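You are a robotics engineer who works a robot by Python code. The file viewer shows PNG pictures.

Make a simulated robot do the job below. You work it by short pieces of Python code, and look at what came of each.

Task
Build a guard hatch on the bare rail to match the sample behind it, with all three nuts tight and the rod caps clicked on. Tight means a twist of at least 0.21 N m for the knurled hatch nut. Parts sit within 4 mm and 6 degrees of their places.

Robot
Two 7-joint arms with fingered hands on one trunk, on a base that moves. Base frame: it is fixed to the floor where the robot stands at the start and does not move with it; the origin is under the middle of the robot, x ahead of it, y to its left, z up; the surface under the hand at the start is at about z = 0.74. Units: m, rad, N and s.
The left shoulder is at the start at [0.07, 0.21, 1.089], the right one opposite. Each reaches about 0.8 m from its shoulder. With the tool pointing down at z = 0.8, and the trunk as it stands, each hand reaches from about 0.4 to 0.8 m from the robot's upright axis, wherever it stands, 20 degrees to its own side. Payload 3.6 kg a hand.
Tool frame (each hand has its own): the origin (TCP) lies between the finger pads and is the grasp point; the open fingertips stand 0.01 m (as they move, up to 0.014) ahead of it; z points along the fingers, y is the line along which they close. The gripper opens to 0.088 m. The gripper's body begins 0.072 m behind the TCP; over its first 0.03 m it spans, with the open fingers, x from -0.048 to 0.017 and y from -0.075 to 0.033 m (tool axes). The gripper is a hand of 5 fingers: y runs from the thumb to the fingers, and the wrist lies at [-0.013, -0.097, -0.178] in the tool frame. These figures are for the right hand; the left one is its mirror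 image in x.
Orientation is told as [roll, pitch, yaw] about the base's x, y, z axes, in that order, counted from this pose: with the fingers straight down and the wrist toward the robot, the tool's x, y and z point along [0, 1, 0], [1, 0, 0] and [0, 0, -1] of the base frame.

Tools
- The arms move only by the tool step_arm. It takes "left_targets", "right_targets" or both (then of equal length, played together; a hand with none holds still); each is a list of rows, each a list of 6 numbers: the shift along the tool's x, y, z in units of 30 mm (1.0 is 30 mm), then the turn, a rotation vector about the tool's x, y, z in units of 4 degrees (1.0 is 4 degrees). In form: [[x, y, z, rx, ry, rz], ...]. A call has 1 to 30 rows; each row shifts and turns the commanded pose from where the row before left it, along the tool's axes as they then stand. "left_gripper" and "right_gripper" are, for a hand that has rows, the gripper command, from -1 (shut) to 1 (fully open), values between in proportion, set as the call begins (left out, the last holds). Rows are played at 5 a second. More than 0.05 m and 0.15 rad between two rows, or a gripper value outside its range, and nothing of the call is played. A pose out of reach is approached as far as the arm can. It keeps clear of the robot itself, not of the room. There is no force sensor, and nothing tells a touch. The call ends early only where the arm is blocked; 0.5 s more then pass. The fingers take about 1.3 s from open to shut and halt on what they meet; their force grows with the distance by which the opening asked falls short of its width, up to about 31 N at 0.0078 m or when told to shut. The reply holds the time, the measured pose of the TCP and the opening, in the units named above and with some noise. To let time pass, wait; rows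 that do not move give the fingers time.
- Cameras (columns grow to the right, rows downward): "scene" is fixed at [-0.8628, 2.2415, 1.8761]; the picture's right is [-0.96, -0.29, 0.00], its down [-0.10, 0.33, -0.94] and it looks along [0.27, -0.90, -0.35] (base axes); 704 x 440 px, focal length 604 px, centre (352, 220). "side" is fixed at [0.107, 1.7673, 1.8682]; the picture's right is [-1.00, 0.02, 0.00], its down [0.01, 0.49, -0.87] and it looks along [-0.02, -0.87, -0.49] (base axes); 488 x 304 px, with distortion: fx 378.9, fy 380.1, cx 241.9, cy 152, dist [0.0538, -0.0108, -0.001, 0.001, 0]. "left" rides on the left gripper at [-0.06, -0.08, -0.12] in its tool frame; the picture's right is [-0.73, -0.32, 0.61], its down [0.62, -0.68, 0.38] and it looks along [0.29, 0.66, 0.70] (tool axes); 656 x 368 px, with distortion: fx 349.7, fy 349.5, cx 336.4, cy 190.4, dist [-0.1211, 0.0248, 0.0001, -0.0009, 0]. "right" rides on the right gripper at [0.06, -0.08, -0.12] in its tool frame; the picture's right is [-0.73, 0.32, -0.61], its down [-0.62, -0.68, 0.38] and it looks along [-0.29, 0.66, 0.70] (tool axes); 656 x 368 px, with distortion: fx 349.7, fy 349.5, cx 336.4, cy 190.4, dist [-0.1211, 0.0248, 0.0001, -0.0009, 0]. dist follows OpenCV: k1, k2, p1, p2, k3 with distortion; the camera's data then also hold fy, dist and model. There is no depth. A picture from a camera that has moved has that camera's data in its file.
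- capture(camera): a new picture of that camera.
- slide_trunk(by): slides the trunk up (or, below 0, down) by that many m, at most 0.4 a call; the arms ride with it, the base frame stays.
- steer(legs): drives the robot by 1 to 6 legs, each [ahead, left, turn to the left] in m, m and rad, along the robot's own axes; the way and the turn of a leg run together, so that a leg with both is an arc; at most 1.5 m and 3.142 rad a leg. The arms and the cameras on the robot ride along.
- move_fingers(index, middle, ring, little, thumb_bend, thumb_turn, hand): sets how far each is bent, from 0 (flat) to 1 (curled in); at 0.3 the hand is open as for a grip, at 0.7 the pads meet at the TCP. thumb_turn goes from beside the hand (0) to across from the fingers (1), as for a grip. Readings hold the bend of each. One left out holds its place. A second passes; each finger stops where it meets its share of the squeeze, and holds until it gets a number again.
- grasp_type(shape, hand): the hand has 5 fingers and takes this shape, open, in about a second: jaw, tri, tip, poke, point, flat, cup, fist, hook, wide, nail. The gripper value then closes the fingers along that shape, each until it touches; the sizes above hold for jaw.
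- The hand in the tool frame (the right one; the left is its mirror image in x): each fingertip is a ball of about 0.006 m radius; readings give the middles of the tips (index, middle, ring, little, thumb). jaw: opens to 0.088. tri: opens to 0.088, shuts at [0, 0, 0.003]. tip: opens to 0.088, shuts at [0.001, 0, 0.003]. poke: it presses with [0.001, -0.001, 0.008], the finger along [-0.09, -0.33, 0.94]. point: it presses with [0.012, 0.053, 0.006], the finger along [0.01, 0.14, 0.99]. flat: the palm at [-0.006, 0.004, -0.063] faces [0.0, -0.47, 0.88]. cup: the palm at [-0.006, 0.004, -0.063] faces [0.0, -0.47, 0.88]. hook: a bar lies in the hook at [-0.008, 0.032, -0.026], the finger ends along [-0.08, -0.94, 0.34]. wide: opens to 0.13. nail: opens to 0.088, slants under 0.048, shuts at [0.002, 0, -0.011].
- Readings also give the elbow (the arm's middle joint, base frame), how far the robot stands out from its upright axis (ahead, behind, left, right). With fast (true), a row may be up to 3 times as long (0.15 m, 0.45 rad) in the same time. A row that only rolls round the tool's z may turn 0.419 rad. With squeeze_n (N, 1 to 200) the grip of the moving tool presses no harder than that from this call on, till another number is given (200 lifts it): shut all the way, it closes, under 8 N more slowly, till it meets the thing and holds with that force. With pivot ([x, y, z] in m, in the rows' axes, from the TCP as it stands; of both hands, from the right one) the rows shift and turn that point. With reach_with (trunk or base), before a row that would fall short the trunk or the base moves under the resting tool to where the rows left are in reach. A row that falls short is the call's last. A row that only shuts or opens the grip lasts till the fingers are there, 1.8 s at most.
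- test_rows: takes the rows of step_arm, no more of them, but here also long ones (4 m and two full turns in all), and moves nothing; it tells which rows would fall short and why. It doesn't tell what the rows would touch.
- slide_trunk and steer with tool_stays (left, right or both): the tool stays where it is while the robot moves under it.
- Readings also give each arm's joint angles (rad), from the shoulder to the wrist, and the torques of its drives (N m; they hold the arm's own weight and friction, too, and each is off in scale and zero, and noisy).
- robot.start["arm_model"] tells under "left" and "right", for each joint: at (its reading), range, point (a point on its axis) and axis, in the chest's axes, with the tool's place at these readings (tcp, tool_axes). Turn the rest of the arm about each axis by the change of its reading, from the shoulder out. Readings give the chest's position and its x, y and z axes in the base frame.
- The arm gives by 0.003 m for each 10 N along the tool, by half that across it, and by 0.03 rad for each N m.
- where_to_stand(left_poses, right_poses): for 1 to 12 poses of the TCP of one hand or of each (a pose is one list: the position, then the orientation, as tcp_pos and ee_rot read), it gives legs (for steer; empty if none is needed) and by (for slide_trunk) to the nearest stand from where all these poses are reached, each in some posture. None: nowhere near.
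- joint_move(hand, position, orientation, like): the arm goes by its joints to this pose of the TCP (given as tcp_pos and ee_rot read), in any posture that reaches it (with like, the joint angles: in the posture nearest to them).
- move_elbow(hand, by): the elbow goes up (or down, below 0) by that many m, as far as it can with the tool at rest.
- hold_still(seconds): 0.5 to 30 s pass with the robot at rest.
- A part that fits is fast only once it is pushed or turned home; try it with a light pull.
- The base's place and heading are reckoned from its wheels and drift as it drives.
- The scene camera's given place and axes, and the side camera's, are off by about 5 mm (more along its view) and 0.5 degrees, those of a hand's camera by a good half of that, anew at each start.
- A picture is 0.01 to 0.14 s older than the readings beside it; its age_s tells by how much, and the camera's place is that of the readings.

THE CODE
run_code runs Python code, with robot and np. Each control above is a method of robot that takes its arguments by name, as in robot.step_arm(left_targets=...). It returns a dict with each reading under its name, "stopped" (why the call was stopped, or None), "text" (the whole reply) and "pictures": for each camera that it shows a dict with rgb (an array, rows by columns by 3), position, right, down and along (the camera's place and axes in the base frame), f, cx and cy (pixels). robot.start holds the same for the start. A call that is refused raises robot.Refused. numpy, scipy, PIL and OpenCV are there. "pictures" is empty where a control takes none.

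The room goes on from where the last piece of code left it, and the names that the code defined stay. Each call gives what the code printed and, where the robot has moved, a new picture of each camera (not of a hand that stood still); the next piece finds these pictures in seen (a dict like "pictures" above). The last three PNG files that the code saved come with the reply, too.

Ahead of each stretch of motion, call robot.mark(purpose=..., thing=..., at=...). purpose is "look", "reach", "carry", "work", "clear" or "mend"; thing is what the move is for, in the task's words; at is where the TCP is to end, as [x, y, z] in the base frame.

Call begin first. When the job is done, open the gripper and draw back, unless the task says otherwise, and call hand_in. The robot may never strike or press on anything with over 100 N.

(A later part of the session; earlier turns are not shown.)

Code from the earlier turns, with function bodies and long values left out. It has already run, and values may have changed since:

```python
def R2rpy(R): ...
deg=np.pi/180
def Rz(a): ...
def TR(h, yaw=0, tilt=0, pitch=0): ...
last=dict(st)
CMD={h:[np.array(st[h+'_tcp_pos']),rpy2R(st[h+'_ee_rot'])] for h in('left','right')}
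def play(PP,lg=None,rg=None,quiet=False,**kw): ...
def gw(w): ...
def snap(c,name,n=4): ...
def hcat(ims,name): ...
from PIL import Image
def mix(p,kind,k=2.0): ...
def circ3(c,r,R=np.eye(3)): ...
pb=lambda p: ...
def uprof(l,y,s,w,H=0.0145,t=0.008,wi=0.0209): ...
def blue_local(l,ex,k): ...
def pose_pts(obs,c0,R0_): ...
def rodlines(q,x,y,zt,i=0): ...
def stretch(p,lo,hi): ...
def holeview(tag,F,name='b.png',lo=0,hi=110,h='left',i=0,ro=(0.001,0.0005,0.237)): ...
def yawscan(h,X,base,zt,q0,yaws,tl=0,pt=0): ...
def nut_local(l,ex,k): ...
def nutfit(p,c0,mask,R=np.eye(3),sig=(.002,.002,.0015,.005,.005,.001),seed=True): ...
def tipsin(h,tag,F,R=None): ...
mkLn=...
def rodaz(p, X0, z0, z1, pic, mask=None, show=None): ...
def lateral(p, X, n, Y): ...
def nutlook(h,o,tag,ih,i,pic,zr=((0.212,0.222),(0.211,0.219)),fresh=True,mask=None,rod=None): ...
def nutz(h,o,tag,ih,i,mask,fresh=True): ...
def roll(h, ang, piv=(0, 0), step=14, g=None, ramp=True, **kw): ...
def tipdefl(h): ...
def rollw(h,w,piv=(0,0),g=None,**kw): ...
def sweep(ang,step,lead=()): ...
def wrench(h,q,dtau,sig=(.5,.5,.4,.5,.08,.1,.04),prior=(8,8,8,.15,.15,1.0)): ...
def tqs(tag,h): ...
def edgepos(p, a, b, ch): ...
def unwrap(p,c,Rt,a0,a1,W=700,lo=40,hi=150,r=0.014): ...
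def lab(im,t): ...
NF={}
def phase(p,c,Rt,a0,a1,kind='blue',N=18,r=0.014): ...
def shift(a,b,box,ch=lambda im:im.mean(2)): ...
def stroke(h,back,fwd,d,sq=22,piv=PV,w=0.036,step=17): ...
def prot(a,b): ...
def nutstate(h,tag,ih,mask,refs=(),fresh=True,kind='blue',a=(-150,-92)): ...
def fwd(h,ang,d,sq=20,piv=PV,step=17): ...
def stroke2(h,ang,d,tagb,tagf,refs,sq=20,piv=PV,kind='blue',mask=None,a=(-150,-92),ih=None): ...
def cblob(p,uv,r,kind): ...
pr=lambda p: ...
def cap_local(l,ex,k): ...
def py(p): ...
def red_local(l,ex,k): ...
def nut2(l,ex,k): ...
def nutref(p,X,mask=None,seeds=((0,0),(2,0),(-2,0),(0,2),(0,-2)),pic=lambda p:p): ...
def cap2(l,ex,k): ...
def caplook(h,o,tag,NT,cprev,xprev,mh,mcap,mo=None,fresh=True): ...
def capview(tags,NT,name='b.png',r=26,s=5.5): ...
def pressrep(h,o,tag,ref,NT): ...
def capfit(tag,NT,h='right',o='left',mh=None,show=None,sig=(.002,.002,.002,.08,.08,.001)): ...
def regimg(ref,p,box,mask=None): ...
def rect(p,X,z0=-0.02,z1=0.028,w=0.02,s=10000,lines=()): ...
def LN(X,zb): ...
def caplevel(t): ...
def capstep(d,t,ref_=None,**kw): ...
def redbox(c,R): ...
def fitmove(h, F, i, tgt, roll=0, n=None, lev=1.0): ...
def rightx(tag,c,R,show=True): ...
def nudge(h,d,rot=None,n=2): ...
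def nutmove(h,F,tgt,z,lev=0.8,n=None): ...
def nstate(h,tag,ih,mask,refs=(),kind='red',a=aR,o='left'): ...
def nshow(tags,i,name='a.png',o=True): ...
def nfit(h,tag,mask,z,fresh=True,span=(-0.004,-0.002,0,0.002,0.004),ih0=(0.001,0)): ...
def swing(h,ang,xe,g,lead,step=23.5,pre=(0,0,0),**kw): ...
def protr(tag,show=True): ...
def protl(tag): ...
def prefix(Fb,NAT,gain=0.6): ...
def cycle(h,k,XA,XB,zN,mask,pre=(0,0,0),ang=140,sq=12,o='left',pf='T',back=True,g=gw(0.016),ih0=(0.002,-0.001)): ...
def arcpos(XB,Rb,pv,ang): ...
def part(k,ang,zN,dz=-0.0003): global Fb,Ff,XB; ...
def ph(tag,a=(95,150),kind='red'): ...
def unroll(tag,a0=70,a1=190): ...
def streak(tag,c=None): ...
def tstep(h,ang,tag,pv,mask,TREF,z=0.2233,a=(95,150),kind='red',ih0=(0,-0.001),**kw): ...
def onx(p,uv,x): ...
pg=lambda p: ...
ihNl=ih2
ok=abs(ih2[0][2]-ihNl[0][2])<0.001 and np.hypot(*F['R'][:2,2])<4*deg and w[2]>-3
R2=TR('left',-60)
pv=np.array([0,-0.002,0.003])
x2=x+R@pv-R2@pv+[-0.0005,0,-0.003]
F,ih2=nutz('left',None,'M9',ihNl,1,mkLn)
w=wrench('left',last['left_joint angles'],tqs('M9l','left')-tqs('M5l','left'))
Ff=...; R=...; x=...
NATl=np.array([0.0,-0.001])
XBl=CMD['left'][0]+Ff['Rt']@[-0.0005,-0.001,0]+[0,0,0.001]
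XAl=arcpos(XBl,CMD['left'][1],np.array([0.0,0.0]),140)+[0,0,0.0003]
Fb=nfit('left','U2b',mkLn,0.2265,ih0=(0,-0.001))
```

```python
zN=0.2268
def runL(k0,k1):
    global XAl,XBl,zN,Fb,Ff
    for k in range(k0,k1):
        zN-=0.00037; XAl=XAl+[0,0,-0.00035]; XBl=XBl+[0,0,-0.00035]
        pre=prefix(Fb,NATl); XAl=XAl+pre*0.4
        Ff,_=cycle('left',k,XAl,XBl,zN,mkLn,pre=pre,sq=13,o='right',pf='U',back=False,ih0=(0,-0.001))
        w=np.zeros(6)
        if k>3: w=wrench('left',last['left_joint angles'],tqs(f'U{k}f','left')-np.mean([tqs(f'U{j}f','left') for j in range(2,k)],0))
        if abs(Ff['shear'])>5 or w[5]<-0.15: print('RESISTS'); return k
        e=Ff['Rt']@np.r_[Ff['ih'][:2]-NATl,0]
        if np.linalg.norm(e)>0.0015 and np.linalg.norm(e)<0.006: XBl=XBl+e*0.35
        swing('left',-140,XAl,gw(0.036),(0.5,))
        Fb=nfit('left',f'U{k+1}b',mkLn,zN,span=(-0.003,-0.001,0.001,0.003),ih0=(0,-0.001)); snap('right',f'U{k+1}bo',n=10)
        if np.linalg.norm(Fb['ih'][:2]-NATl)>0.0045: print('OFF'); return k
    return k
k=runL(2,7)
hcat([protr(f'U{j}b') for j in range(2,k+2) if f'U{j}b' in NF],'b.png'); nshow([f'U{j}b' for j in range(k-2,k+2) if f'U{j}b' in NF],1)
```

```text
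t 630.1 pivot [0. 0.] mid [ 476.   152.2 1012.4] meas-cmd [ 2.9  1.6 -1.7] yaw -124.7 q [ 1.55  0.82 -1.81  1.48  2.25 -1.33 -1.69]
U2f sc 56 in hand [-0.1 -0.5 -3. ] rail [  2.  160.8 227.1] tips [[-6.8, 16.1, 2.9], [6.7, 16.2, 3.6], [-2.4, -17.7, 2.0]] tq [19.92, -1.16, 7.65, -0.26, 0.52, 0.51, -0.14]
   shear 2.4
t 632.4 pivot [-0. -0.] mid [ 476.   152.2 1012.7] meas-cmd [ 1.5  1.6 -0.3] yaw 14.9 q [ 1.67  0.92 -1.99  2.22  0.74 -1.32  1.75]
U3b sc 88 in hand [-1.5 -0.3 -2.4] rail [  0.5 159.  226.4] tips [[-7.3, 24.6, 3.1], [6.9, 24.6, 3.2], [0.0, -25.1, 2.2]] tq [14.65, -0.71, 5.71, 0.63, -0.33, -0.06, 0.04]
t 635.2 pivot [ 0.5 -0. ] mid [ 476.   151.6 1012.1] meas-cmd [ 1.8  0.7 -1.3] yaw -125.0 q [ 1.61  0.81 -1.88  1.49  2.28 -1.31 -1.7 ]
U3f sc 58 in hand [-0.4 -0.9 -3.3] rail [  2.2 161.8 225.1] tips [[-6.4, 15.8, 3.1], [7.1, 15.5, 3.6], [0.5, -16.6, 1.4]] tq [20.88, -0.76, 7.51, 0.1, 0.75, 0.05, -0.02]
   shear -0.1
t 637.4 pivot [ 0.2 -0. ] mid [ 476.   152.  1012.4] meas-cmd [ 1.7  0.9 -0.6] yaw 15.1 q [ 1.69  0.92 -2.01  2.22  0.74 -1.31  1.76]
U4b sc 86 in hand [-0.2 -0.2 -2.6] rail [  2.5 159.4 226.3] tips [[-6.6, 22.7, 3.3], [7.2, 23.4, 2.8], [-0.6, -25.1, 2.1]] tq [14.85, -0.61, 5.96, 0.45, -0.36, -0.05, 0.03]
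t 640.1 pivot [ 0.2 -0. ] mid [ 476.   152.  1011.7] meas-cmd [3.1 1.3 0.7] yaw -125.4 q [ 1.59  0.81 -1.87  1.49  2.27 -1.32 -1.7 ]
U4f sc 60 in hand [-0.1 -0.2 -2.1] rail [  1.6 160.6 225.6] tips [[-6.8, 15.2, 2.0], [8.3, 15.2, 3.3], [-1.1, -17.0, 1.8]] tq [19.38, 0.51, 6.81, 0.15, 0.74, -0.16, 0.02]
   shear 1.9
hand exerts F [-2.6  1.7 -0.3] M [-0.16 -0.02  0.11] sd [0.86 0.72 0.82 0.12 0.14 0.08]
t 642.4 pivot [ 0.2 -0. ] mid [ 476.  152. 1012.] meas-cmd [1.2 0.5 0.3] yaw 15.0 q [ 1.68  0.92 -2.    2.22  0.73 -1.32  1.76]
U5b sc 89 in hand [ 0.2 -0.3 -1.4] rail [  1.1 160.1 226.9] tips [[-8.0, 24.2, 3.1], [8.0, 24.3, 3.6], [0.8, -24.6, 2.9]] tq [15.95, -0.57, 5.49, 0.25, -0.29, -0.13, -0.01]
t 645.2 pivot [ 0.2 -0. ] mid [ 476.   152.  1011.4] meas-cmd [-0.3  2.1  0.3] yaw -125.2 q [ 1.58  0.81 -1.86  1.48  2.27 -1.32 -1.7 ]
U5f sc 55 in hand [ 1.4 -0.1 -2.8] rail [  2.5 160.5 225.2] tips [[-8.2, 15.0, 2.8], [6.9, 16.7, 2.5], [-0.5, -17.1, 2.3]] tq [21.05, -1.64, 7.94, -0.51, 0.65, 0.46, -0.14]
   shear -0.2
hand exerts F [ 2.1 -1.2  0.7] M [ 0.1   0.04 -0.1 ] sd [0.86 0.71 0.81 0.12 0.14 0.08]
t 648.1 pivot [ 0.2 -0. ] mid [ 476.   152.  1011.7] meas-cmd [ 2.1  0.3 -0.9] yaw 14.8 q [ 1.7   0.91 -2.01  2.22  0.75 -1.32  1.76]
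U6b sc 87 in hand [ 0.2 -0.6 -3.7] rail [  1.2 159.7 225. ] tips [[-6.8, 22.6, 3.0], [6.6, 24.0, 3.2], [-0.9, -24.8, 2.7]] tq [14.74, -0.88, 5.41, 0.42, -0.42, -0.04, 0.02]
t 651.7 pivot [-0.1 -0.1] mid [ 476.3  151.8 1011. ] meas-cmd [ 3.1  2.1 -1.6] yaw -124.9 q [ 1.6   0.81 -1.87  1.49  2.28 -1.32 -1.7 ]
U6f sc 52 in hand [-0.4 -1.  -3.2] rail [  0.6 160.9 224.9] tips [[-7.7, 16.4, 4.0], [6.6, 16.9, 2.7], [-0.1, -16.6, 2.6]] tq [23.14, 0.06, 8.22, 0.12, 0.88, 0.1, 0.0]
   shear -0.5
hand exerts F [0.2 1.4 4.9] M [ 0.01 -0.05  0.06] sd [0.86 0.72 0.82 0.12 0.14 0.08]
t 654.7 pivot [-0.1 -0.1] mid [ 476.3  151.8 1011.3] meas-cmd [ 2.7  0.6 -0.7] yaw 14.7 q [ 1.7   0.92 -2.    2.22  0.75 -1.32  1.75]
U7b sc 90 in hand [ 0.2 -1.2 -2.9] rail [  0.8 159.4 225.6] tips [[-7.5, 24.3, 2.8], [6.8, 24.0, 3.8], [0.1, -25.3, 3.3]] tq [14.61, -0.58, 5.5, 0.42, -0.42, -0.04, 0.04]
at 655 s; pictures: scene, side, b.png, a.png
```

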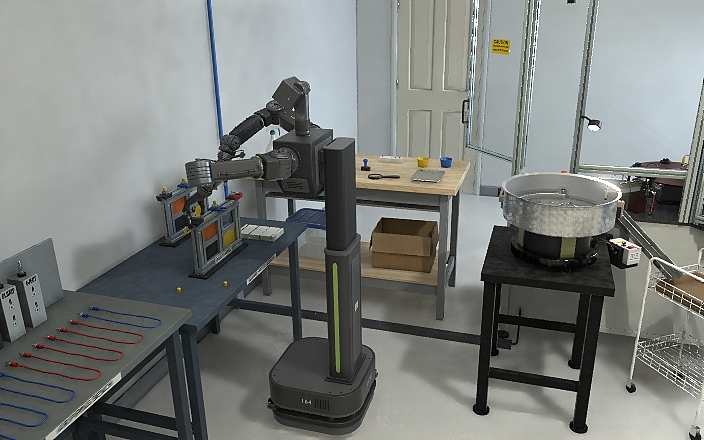

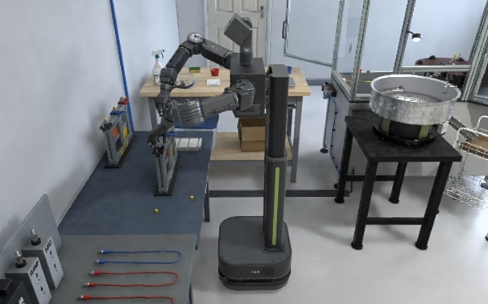

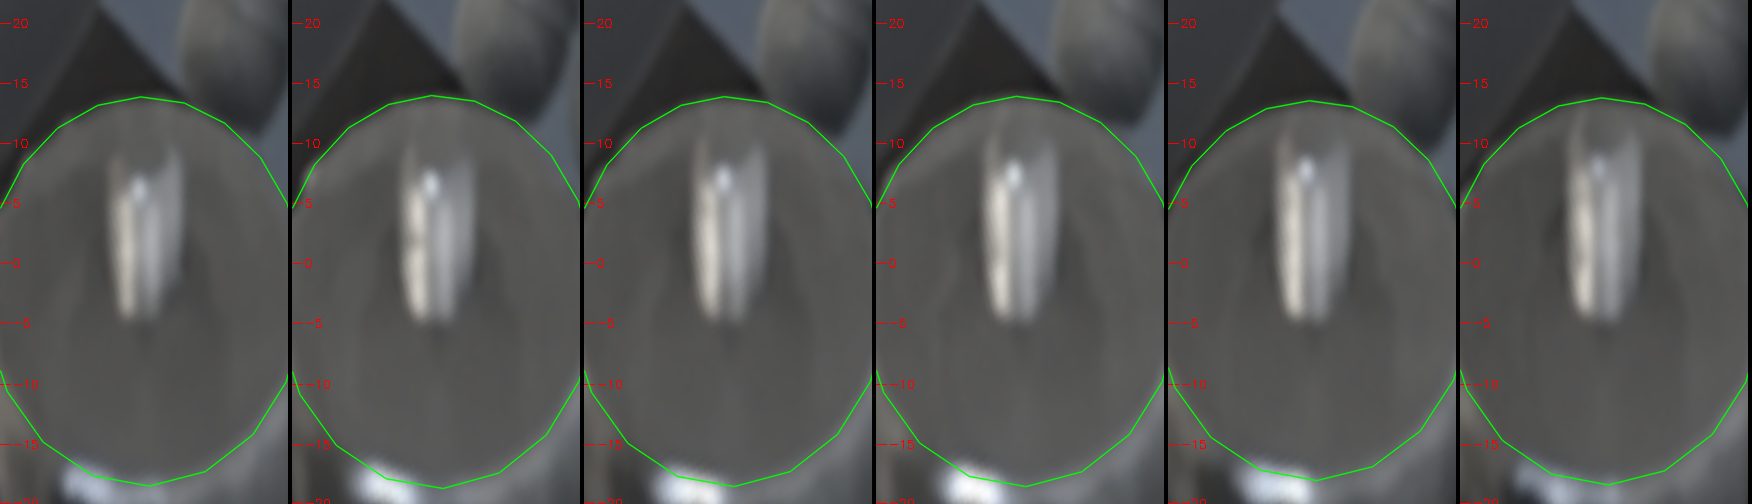

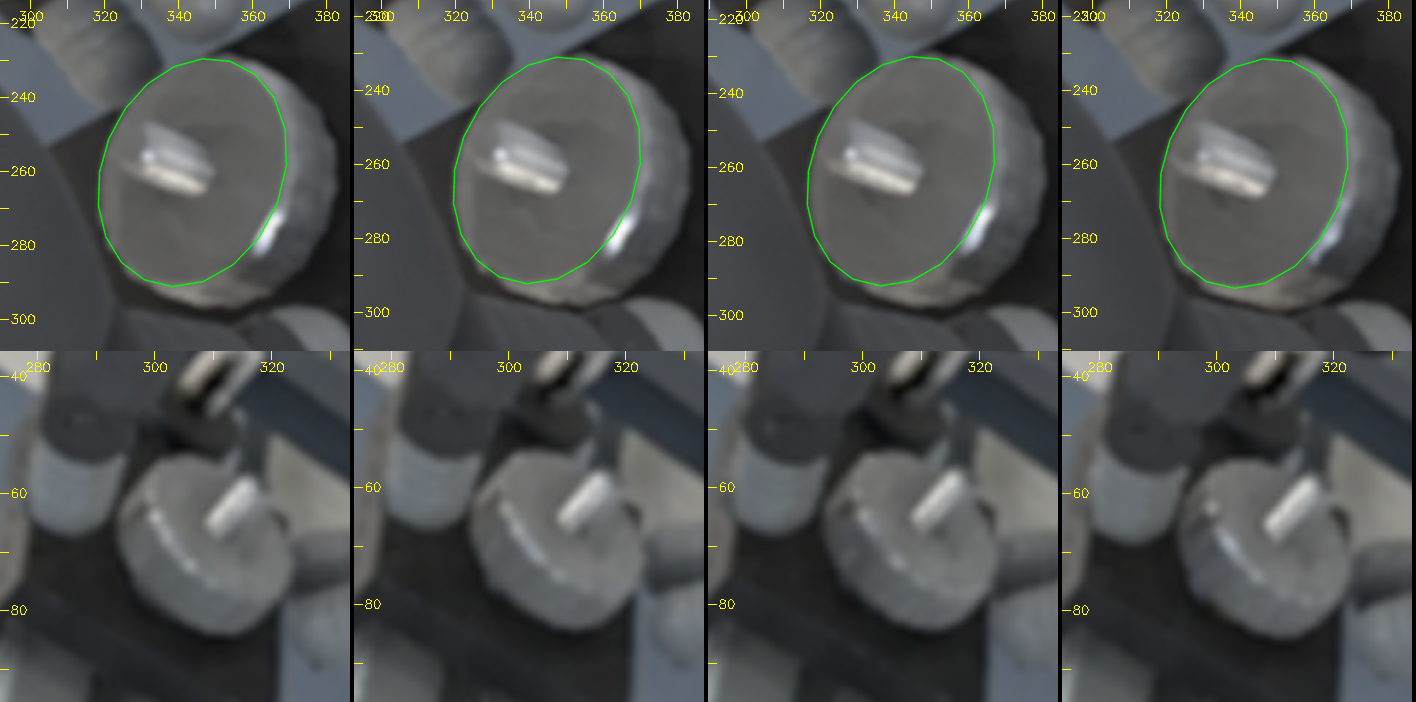

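```python
k=runL(7,12)
hcat([protr(f'U{j}b') for j in range(7,k+2) if f'U{j}b' in NF],'b.png'); nshow([f'U{j}b' for j in range(k-2,k+2) if f'U{j}b' in NF],1)
```

```text
t 657.3 pivot [-0.1 -0.1] mid [ 476.3  151.8 1010.7] meas-cmd [ 1.6  2.7 -1.1] yaw -124.8 q [ 1.59  0.82 -1.85  1.49  2.27 -1.32 -1.7 ]
U7f sc 54 in hand [ 0.5 -0.6 -3.2] rail [  0.5 161.7 224.2] tips [[-6.3, 15.5, 3.3], [6.7, 15.9, 2.4], [-2.3, -17.8, 1.5]] tq [19.85, -0.99, 6.97, -0.63, 0.34, 0.3, -0.12]
   shear 2.5
hand exerts F [ 0.9  0.  -2.8] M [ 0.04  0.04 -0.06] sd [0.86 0.72 0.81 0.12 0.14 0.08]
t 659.7 pivot [-0.1 -0.1] mid [ 476.3  151.8 1011. ] meas-cmd [2.2 1.3 0.5] yaw 14.9 q [ 1.7   0.92 -2.    2.22  0.75 -1.32  1.76]
U8b sc 92 in hand [ 0.1 -0.5 -2.3] rail [  1.3 159.3 225.2] tips [[-6.4, 24.5, 3.2], [6.9, 24.0, 2.9], [-0.2, -25.1, 2.9]] tq [15.16, -0.48, 5.41, 0.48, -0.3, -0.12, 0.02]
t 662.3 pivot [-0.1 -0.1] mid [ 476.3  151.8 1010.3] meas-cmd [ 1.5  1.6 -1.1] yaw -125.2 q [ 1.6   0.82 -1.87  1.5   2.28 -1.32 -1.7 ]
U8f sc 57 in hand [ 0.3 -1.4 -2.9] rail [  2.  159.8 224. ] tips [[-8.1, 13.6, 3.4], [7.3, 16.1, 3.1], [0.5, -17.6, 2.0]] tq [18.42, -0.85, 6.87, 0.27, 0.51, 0.04, -0.06]
   shear -0.9
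hand exerts F [-1.4 -0.5 -3.3] M [ 0.01  0.01 -0.02] sd [0.86 0.72 0.82 0.12 0.14 0.08]
t 664.6 pivot [-0.1 -0.1] mid [ 476.3  151.8 1010.6] meas-cmd [2.2 0.3 1.6] yaw 15.0 q [ 1.72  0.92 -2.    2.23  0.77 -1.32  1.75]
U9b sc 91 in hand [ 0.5 -0.4 -1.6] rail [  0.6 160.1 224.9] tips [[-6.6, 24.0, 2.8], [6.5, 23.8, 3.3], [-0.2, -24.8, 2.8]] tq [15.18, -0.84, 5.85, 0.53, -0.35, -0.04, 0.03]
t 667.2 pivot [-0.1 -0.1] mid [ 476.3  151.8 1010. ] meas-cmd [ 1.7  1.1 -0.1] yaw -124.9 q [ 1.6   0.82 -1.86  1.49  2.28 -1.32 -1.7 ]
U9f sc 51 in hand [ 0.9 -0.3 -2.6] rail [  1.2 161.6 223.6] tips [[-7.8, 15.1, 3.0], [7.1, 16.2, 3.0], [-2.8, -16.7, 3.2]] tq [20.45, -1.51, 6.7, -0.29, 0.53, 0.45, -0.13]
   shear 2.4
hand exerts F [ 1.  -1.1 -1.7] M [ 0.03  0.02 -0.04] sd [0.87 0.72 0.81 0.12 0.14 0.08]
t 669.6 pivot [-0.1 -0.1] mid [ 476.3  151.8 1010.3] meas-cmd [2.2 0.7 0.2] yaw 14.9 q [ 1.71  0.92 -2.01  2.22  0.76 -1.32  1.76]
U10b sc 86 in hand [ 0.8 -0.3 -2.7] rail [  2.2 158.3 223.8] tips [[-7.3, 23.9, 2.7], [7.5, 22.9, 3.3], [-0.4, -24.8, 3.1]] tq [14.67, -0.78, 5.74, 0.85, -0.43, -0.04, 0.02]
t 672.3 pivot [-0.1 -0.1] mid [ 476.3  151.8 1009.6] meas-cmd [ 1.6  2.  -2.7] yaw -124.9 q [ 1.59  0.82 -1.84  1.5   2.27 -1.33 -1.69]
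U10f sc 47 in hand [ 0.7 -0.5 -3. ] rail [  2.  160.8 223.4] tips [[-6.2, 14.9, 3.1], [8.0, 16.6, 3.2], [-0.2, -17.1, 1.4]] tq [19.41, -0.71, 6.56, -0.17, 0.47, 0.0, -0.05]
   shear 1.1
hand exerts F [-1.   0.6 -1.6] M [ 0.01  0.02 -0.01] sd [0.87 0.72 0.81 0.12 0.14 0.08]
t 674.6 pivot [-0.1 -0.1] mid [ 476.3  151.8 1009.9] meas-cmd [ 1.9  0.7 -0.4] yaw 14.7 q [ 1.74  0.92 -2.02  2.23  0.78 -1.31  1.76]
U11b sc 90 in hand [ 0.1 -0.5 -2.9] rail [  1.5 158.6 223.3] tips [[-7.5, 23.6, 3.9], [7.6, 23.5, 3.0], [-0.2, -25.2, 2.8]] tq [14.76, -0.99, 5.43, 0.28, -0.32, -0.12, 0.0]
t 677.3 pivot [-0.1 -0.1] mid [ 476.3  151.8 1009.3] meas-cmd [ 0.7  2.9 -1.6] yaw -125.0 q [ 1.6   0.82 -1.87  1.49  2.28 -1.32 -1.7 ]
U11f sc 43 in hand [ 0.5 -1.3 -4.5] rail [  0.3 160.8 223.2] tips [[-8.8, 14.8, 2.7], [7.2, 16.2, 2.8], [-2.7, -17.4, 1.9]] tq [21.58, -1.41, 7.28, -0.16, 0.62, 0.42, -0.16]
   shear 1.9
hand exerts F [ 1.3 -0.7  0.8] M [ 0.04 -0.   -0.08] sd [0.86 0.72 0.82 0.12 0.14 0.08]
t 679.5 pivot [-0.1 -0.1] mid [ 476.3  151.8 1009.6] meas-cmd [ 1.   0.4 -0.2] yaw 14.7 q [ 1.74  0.91 -2.03  2.23  0.77 -1.31  1.76]
U12b sc 85 in hand [ 0.4 -0.3 -2.8] rail [  1.  160.  223.6] tips [[-9.0, 24.9, 3.1], [7.7, 24.3, 3.0], [-0.3, -25.0, 3.1]] tq [14.86, -1.05, 5.65, 0.34, -0.4, -0.11, 0.06]
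at 679 s; pictures: scene, side, b.png, a.png
```

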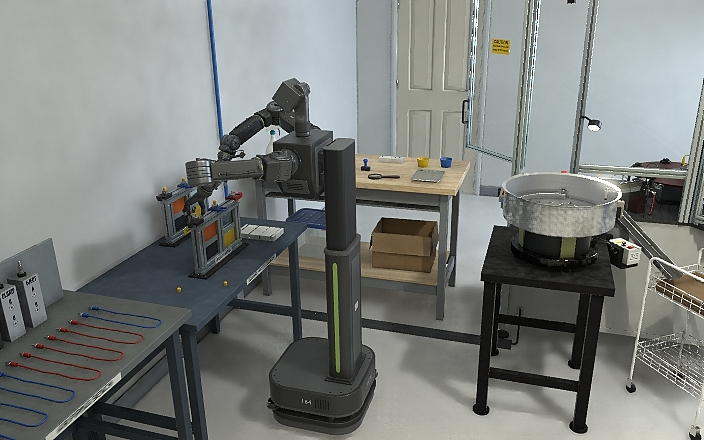

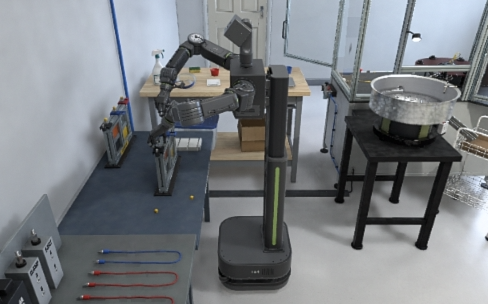

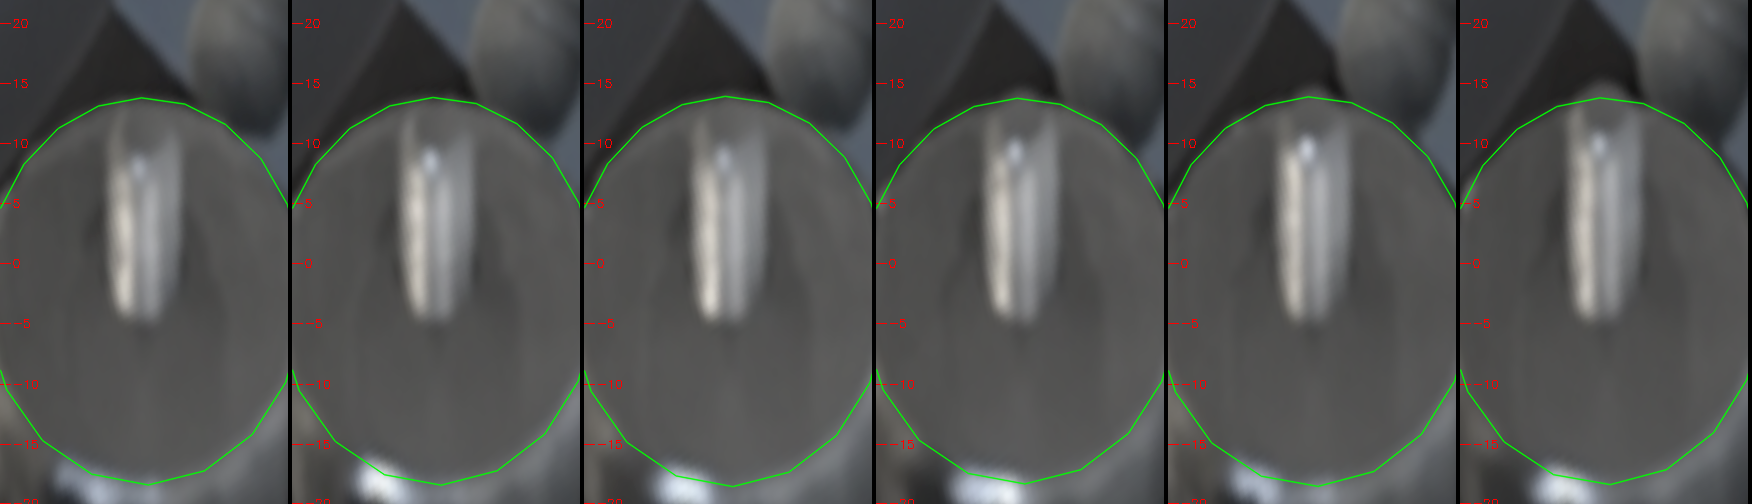

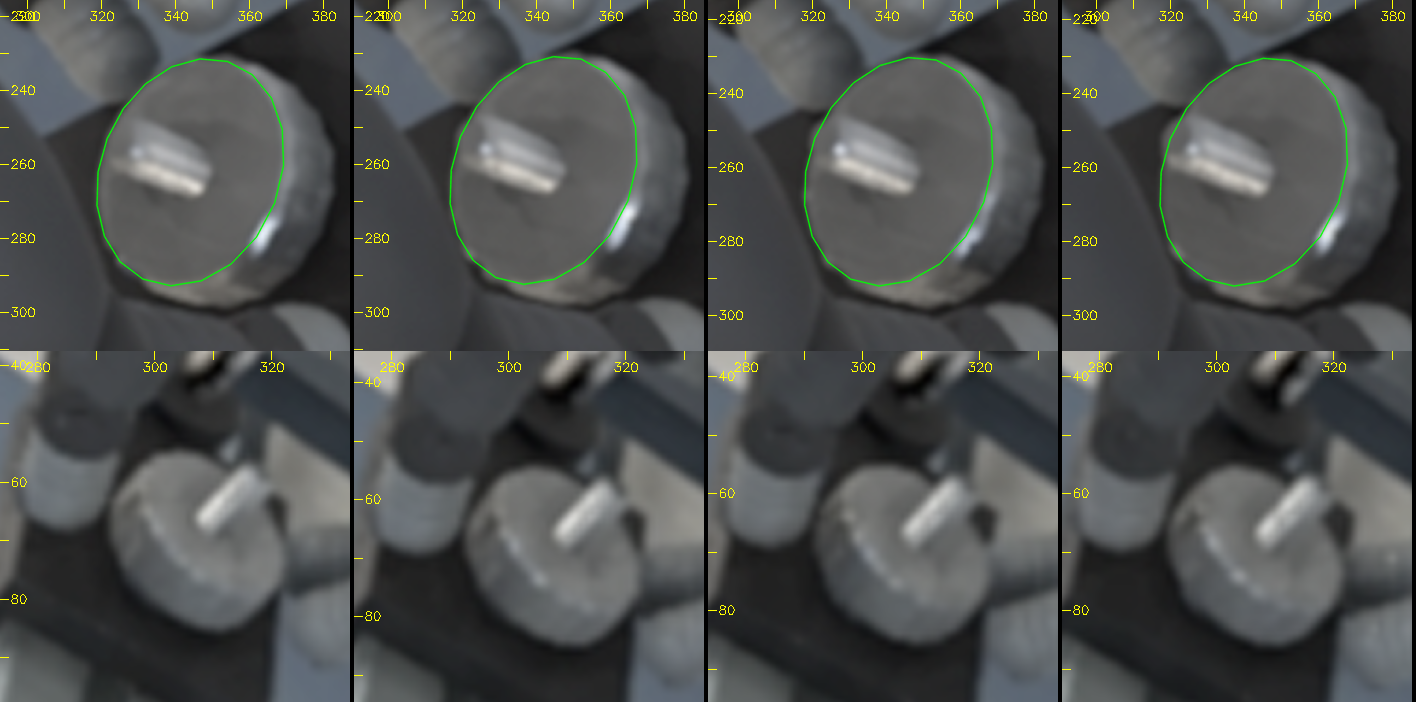

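```python
XBl=XBl+[0,0,0.0008]; XAl=XAl+[0,0,0.0003]
k=runL(12,13)
hcat([protr(f'U{j}b') for j in range(10,k+2) if f'U{j}b' in NF],'b.png'); nshow([t for t in('U11f','U12b','U12f','U13b') if t in NF],1)
```

```text
t 682.1 pivot [-0.1 -0.1] mid [ 476.3  151.8 1009.7] meas-cmd [ 0.9  2.5 -1.6] yaw -124.9 q [ 1.61  0.81 -1.87  1.49  2.29 -1.32 -1.7 ]
U12f sc 41 in hand [ 0.8  0.  -3. ] rail [  1.  159.8 222.6] tips [[-6.5, 16.7, 2.9], [6.5, 16.9, 2.6], [-4.0, -15.9, 2.4]] tq [20.83, -1.65, 7.66, -1.12, 0.33, 0.74, -0.27]
   shear 4.0
hand exerts F [ 3.2 -0.9 -0.9] M [ 0.03  0.04 -0.14] sd [0.87 0.72 0.81 0.12 0.14 0.08]
t 684.3 pivot [-0.1 -0.1] mid [ 476.3  151.8 1009.5] meas-cmd [ 1.3 -0.1  0.8] yaw 14.6 q [ 1.72  0.92 -2.02  2.22  0.76 -1.31  1.76]
U13b sc 86 in hand [ 0.7 -0.5 -1.2] rail [ -0.1 160.5 223.7] tips [[-8.6, 24.3, 3.1], [7.3, 24.0, 2.8], [-0.5, -25.1, 1.5]] tq [14.64, -0.81, 5.8, 0.68, -0.29, -0.09, 0.02]
at 684 s; pictures: scene, side, b.png, a.png
```

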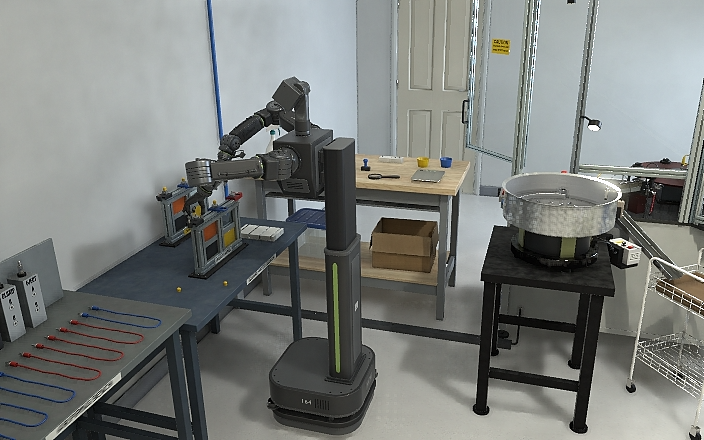

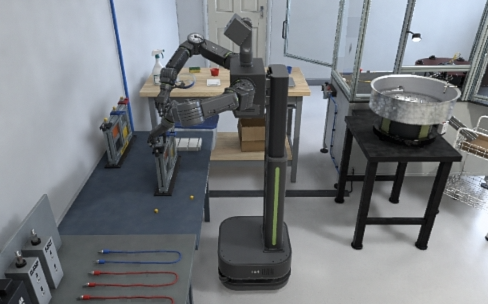

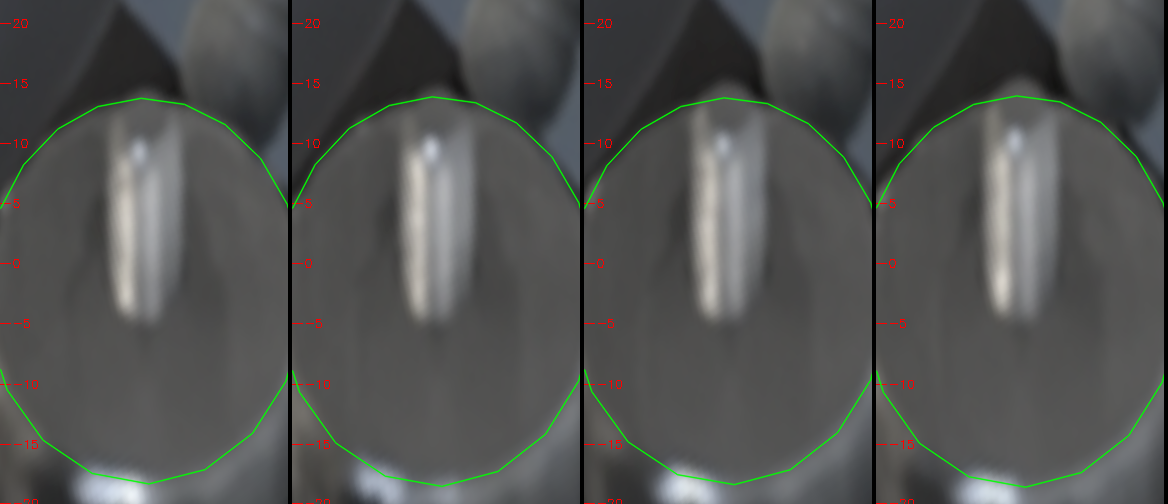

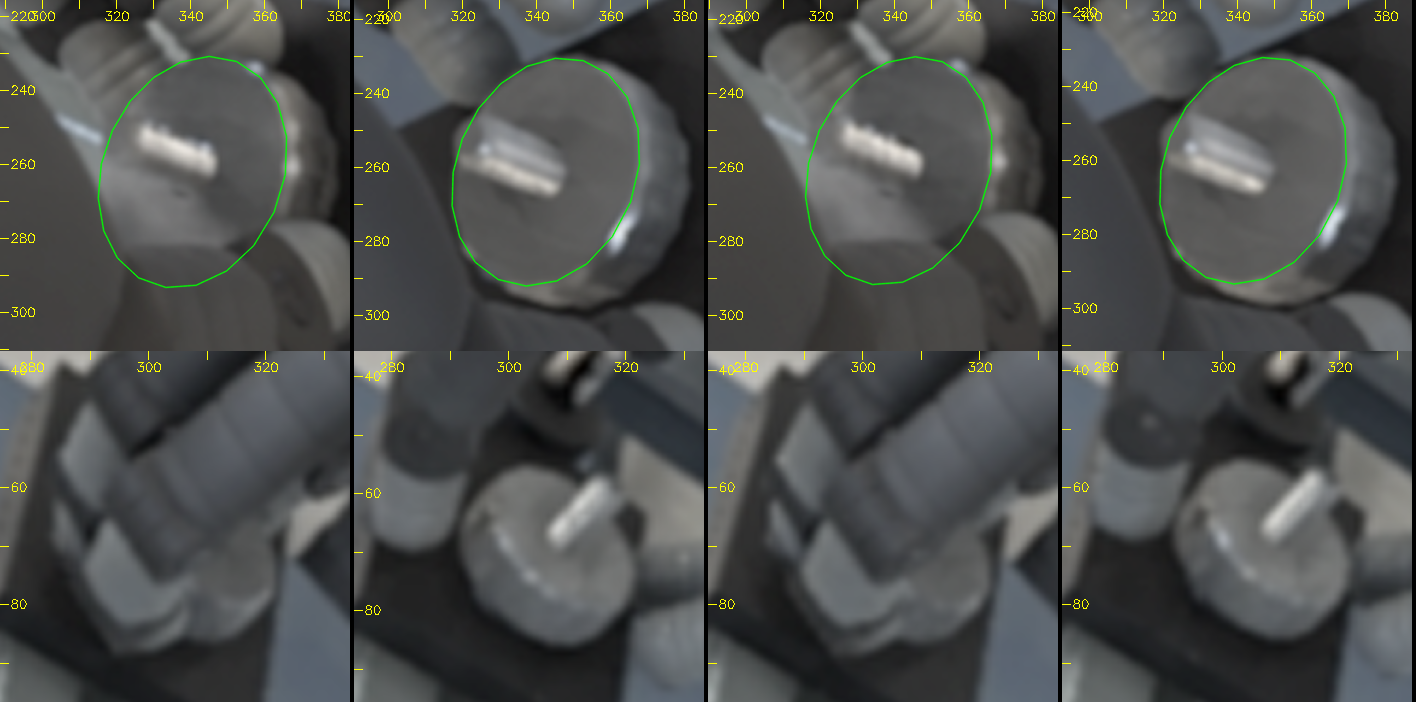

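```python
aL=(-150,-95)
def phl(tag):
    p_=ph(tag,aL,'blue'); wv=(p_[0]+p_[1])%20; print('   phase hand %.1f world %.1f amp %.2f res %.2f'%(p_[0],wv,p_[2],p_[3])); return wv
def lookL(tag):
    F=nfit('left',tag,mkLn,0.2228,span=(-0.003,-0.001,0.001,0.003),ih0=(-0.001,-0.001)); return F,phl(tag)
phl('U13b')
pre=prefix(Fb,NATl-[0.0015,0],0.9); pvT=np.array([-0.0012,-0.0003])
x,R=CMD['left']; xe=x+pre+(R-R@Rz(55))@np.r_[pvT,0]+[0,0,-0.0008]
swing('left',55,xe,gw(0.016),(0.2,0.3,0.5),step=19,pre=pre,squeeze_n=13)
F,w0=lookL('U13c')
rollw('left',[4.5,4.5],pvT); F,w1=lookL('U13d'); print('nut turned',round((w0-w1+5)%20-5,1))
wrench('left',last['left_joint angles'],tqs('U13d','left')-tqs('U13c','left'))
Image.fromarray(np.concatenate([unroll(t,-190,-70) for t in('U13b','U13c','U13d')],0)).save('b.png'); nshow(['U13b','U13c','U13d'],1,o=False)
```

```text
phase hand 18.6 world 13.2 amp 0.22 res 0.10
t 686.2 pivot [-1.2 -0.3] mid [ 476.8  153.8 1008.7] meas-cmd [ 1.9  2.2 -1.7] yaw -40.2 q [ 1.84  1.1  -2.15  2.09  1.24 -0.61  0.44]
U13c sc 56 in hand [-3.1 -0.2 -3.7] rail [  0.8 161.3 222.9] tips [[-6.8, 17.8, 2.9], [8.8, 14.1, 1.8], [-4.6, -16.2, 1.3]] tq [14.13, -2.06, 6.58, 1.78, 0.21, 0.67, -0.03]
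   phase hand 13.0 world 13.0 amp 0.32 res 0.18
t 687.1
left pos [0.4794 0.1556 1.0069] rpy [  0.1  -0.1 -49. ] w 0.0209 | meas-cmd mm [ 2.1  2.3 -1.8] deg [-0.05 -0.12 -0.05] q [1.847, 1.091, -2.157, 2.033, 1.471, -0.564, 0.086] elb [0.2305, 0.4299, 1.2872]
U13d sc 61 in hand [-2.8  0.6 -2.8] rail [  0.7 159.9 222.6] tips [[-6.8, 17.8, 2.9], [8.1, 13.7, 3.0], [-2.8, -16.6, 1.9]] tq [13.63, -2.04, 6.38, 1.62, 0.23, 0.49, -0.09]
   phase hand 14.5 world 5.4 amp 0.35 res 0.17
nut turned 7.6
hand exerts F [-0.4  0.5 -0.5] M [-0.01  0.03 -0.08] sd [1.09 0.92 1.19 0.13 0.14 0.1 ]
at 687 s; pictures: scene, left, side, b.png, a.png
```

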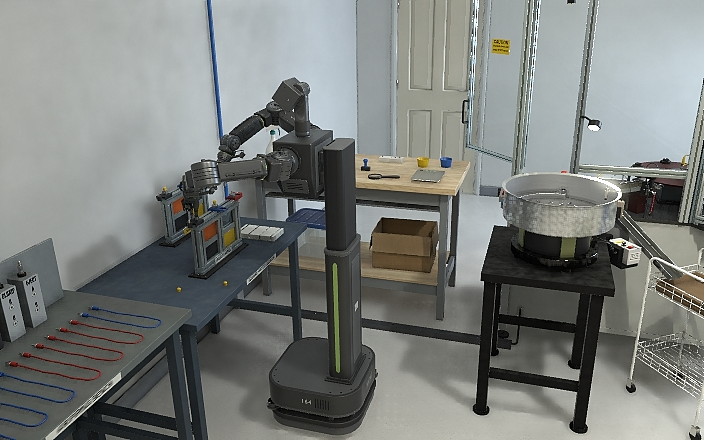

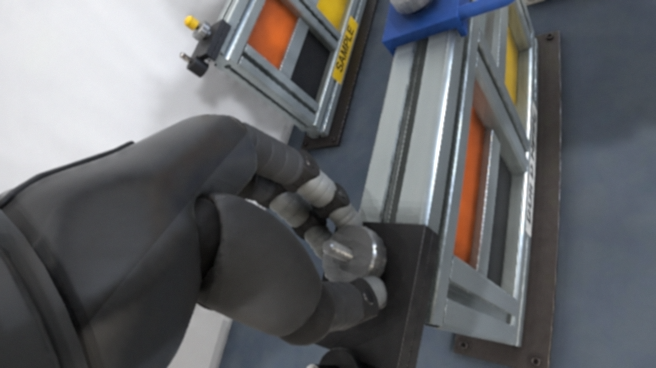

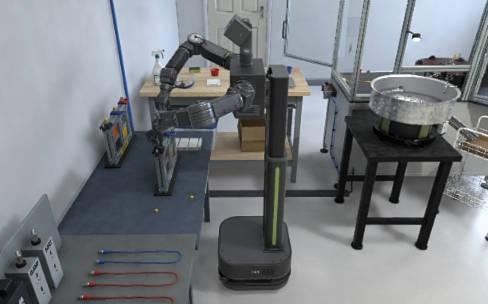

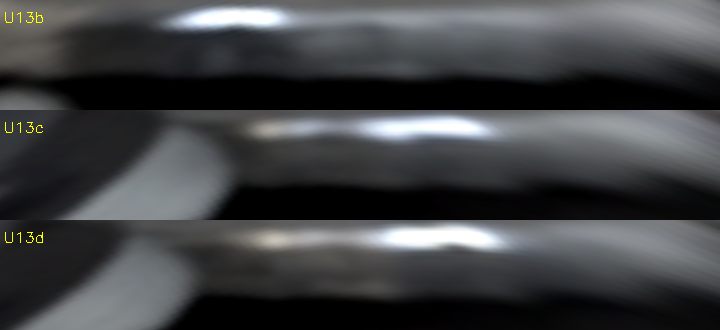

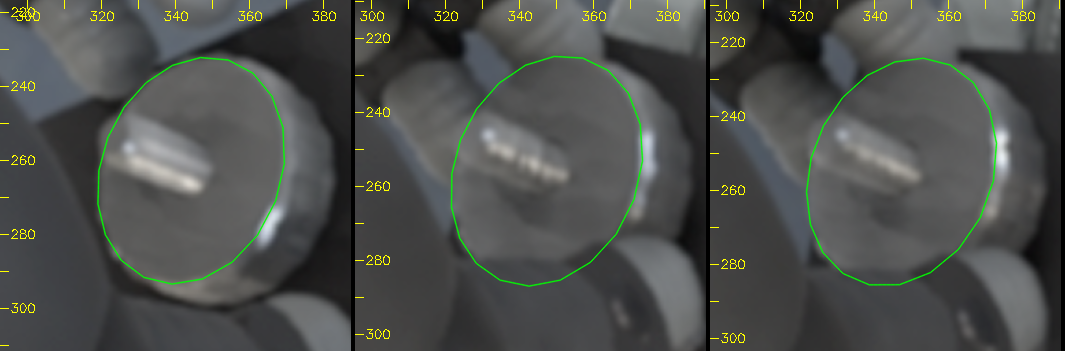

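```python
x,R=CMD['left']; xe=x+(R-R@Rz(45))@np.r_[-0.0005,-0.0003,0]+(R@Rz(45))@[-0.001,0,0]+[0,0,0.0005]
swing('left',45,xe,gw(0.016),(2.0,),step=17)
F,w0=lookL('U13e')
rollw('left',[4.5,4.5],pvT); F,w1=lookL('U13g'); print('nut turned',round((w0-w1+5)%20-5,1))
wrench('left',last['left_joint angles'],tqs('U13g','left')-tqs('U13e','left'))
Image.fromarray(np.concatenate([unroll(t,-190,-70) for t in('U13d','U13e','U13g')],0)).save('b.png'); nshow(['U13d','U13e','U13g'],1,o=False)
```

```text
t 688.6 pivot [-0.  -1.5] mid [ 476.8  153.  1009.2] meas-cmd [ 7.4 -0.3 -1.1] yaw -94.1 q [ 1.62  0.98 -1.88  1.7   2.18 -0.96 -1.21]
U13e sc 69 in hand [-5.4 -0.1 -1.7] rail [  1.6 159.  223.1] tips [[-6.8, 17.8, 2.9], [7.7, 11.3, 1.6], [3.9, -13.9, 1.2]] tq [12.57, 0.08, 3.71, 4.3, 1.18, -2.0, 0.31]
   phase hand 18.1 world 4.2 amp 0.36 res 0.13
t 689.7
left pos [0.4841 0.1521 1.0085] rpy [   0.6   -0.3 -103. ] w 0.0181 | meas-cmd mm [ 8.  -0.6 -0.7] deg [-0.42 -0.55 -0.02] q [1.62, 0.935, -1.876, 1.637, 2.239, -1.068, -1.372] elb [0.2764, 0.4036, 1.267]
U13g sc 25 in hand [-2.1  2.3 -2.1] rail [  4.8 157.4 222.7] tips [[-6.4, 18.4, 3.3], [7.7, 11.3, 1.6], [0.6, -16.0, 2.0]] tq [11.01, 0.29, 1.82, 5.07, 1.17, -2.49, 0.46]
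   phase hand 18.8 world 15.8 amp 0.27 res 0.16
nut turned 8.3
hand exerts F [-2.9  0.3 -2.9] M [-0.01 -0.01  0.11] sd [0.86 0.77 0.86 0.12 0.14 0.09]
at 690 s; pictures: scene, left, side, b.png, a.png
```

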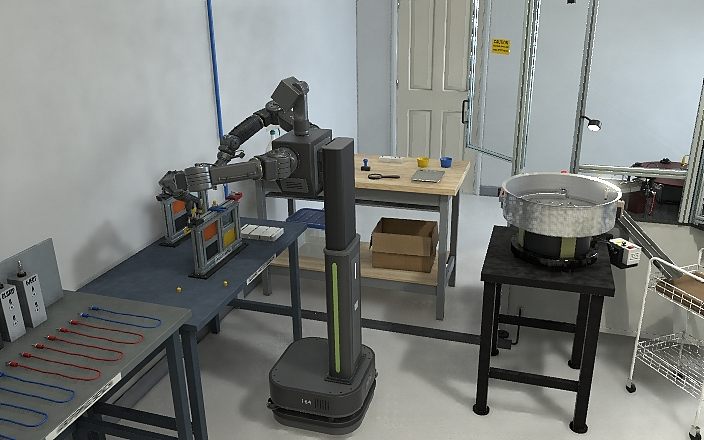

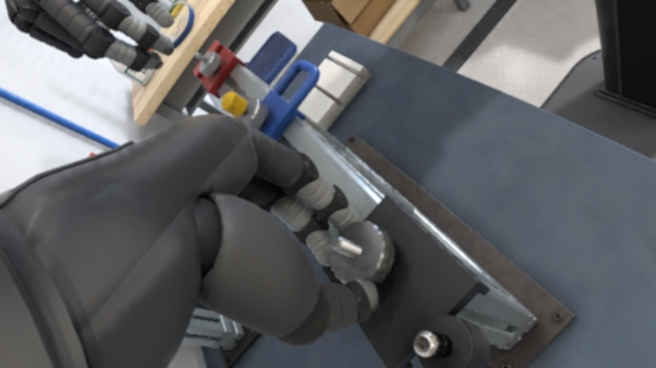

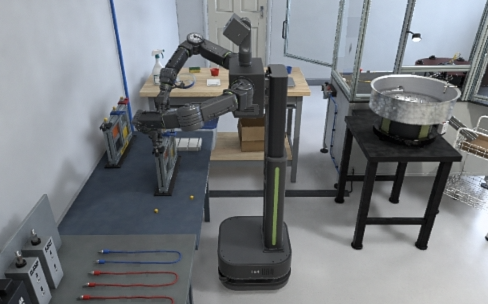

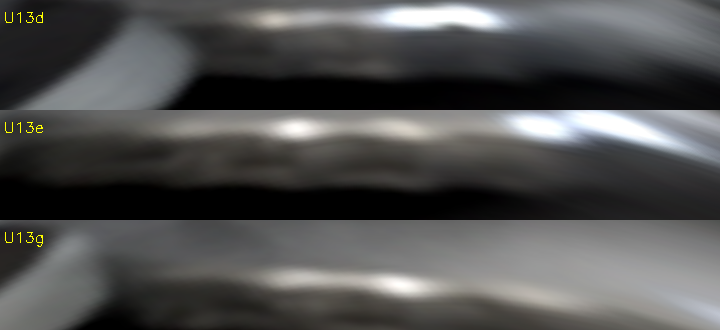

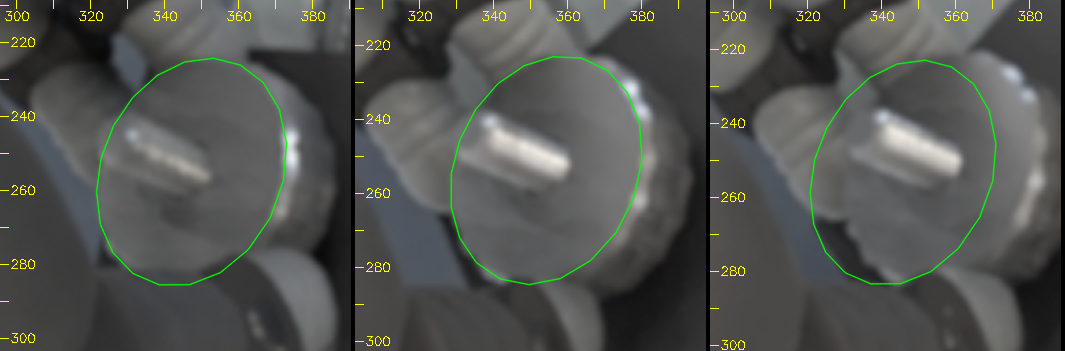

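```python
XM=arcpos(XBl,TR('left',-125),np.array([-0.0001,-0.0001]),65)+[0,0,0.0]
print(XM,CMD['left'][0])
ang=R2rpy(CMD['left'][1])[2]/deg+60
swing('left',ang,XM,gw(0.036),(0.3,0.5),step=16)
Fb,w0=lookL('U14b'); snap('right','U14bo',n=10)
F=nfit('left','U13g',mkLn,0.2228,fresh=False,span=(-0.003,-0.001,0.001,0.003),ih0=(-0.006,0.0)); phl('U13g')
hcat([protr(t) for t in('U12b','U13b','U14b')],'b.png'); nshow(['U13b','U14b'],1)
```

```text
[0.4763 0.1518 1.0097] [0.4761 0.1527 1.0092]
t 691.5 pivot [ 1.3 -0.1] mid [ 476.1  152.2 1009.7] meas-cmd [ 2.8  1.1 -2. ] yaw -60.4 q [ 1.78  1.08 -2.09  1.96  1.75 -0.6  -0.34]
U14b sc 72 in hand [-1.1 -0.9 -3.1] rail [  0.4 159.9 222.9] tips [[-7.9, 24.2, 4.5], [7.9, 24.2, 3.5], [0.2, -25.2, 2.2]] tq [14.62, -1.08, 6.52, 0.68, 0.17, 0.33, 0.03]
   phase hand 5.0 world 4.7 amp 0.29 res 0.09
U13g sc 47 in hand [-6.3  0.1 -2. ] rail [  1.1 160.5 222.6] tips [[-6.4, 18.4, 3.3], [7.7, 11.3, 1.6], [0.6, -16.0, 2.0]] tq [11.01, 0.29, 1.82, 5.07, 1.17, -2.49, 0.46]
   phase hand 7.4 world 4.4 amp 0.30 res 0.14
at 691 s; pictures: scene, left, side, b.png, a.png
```

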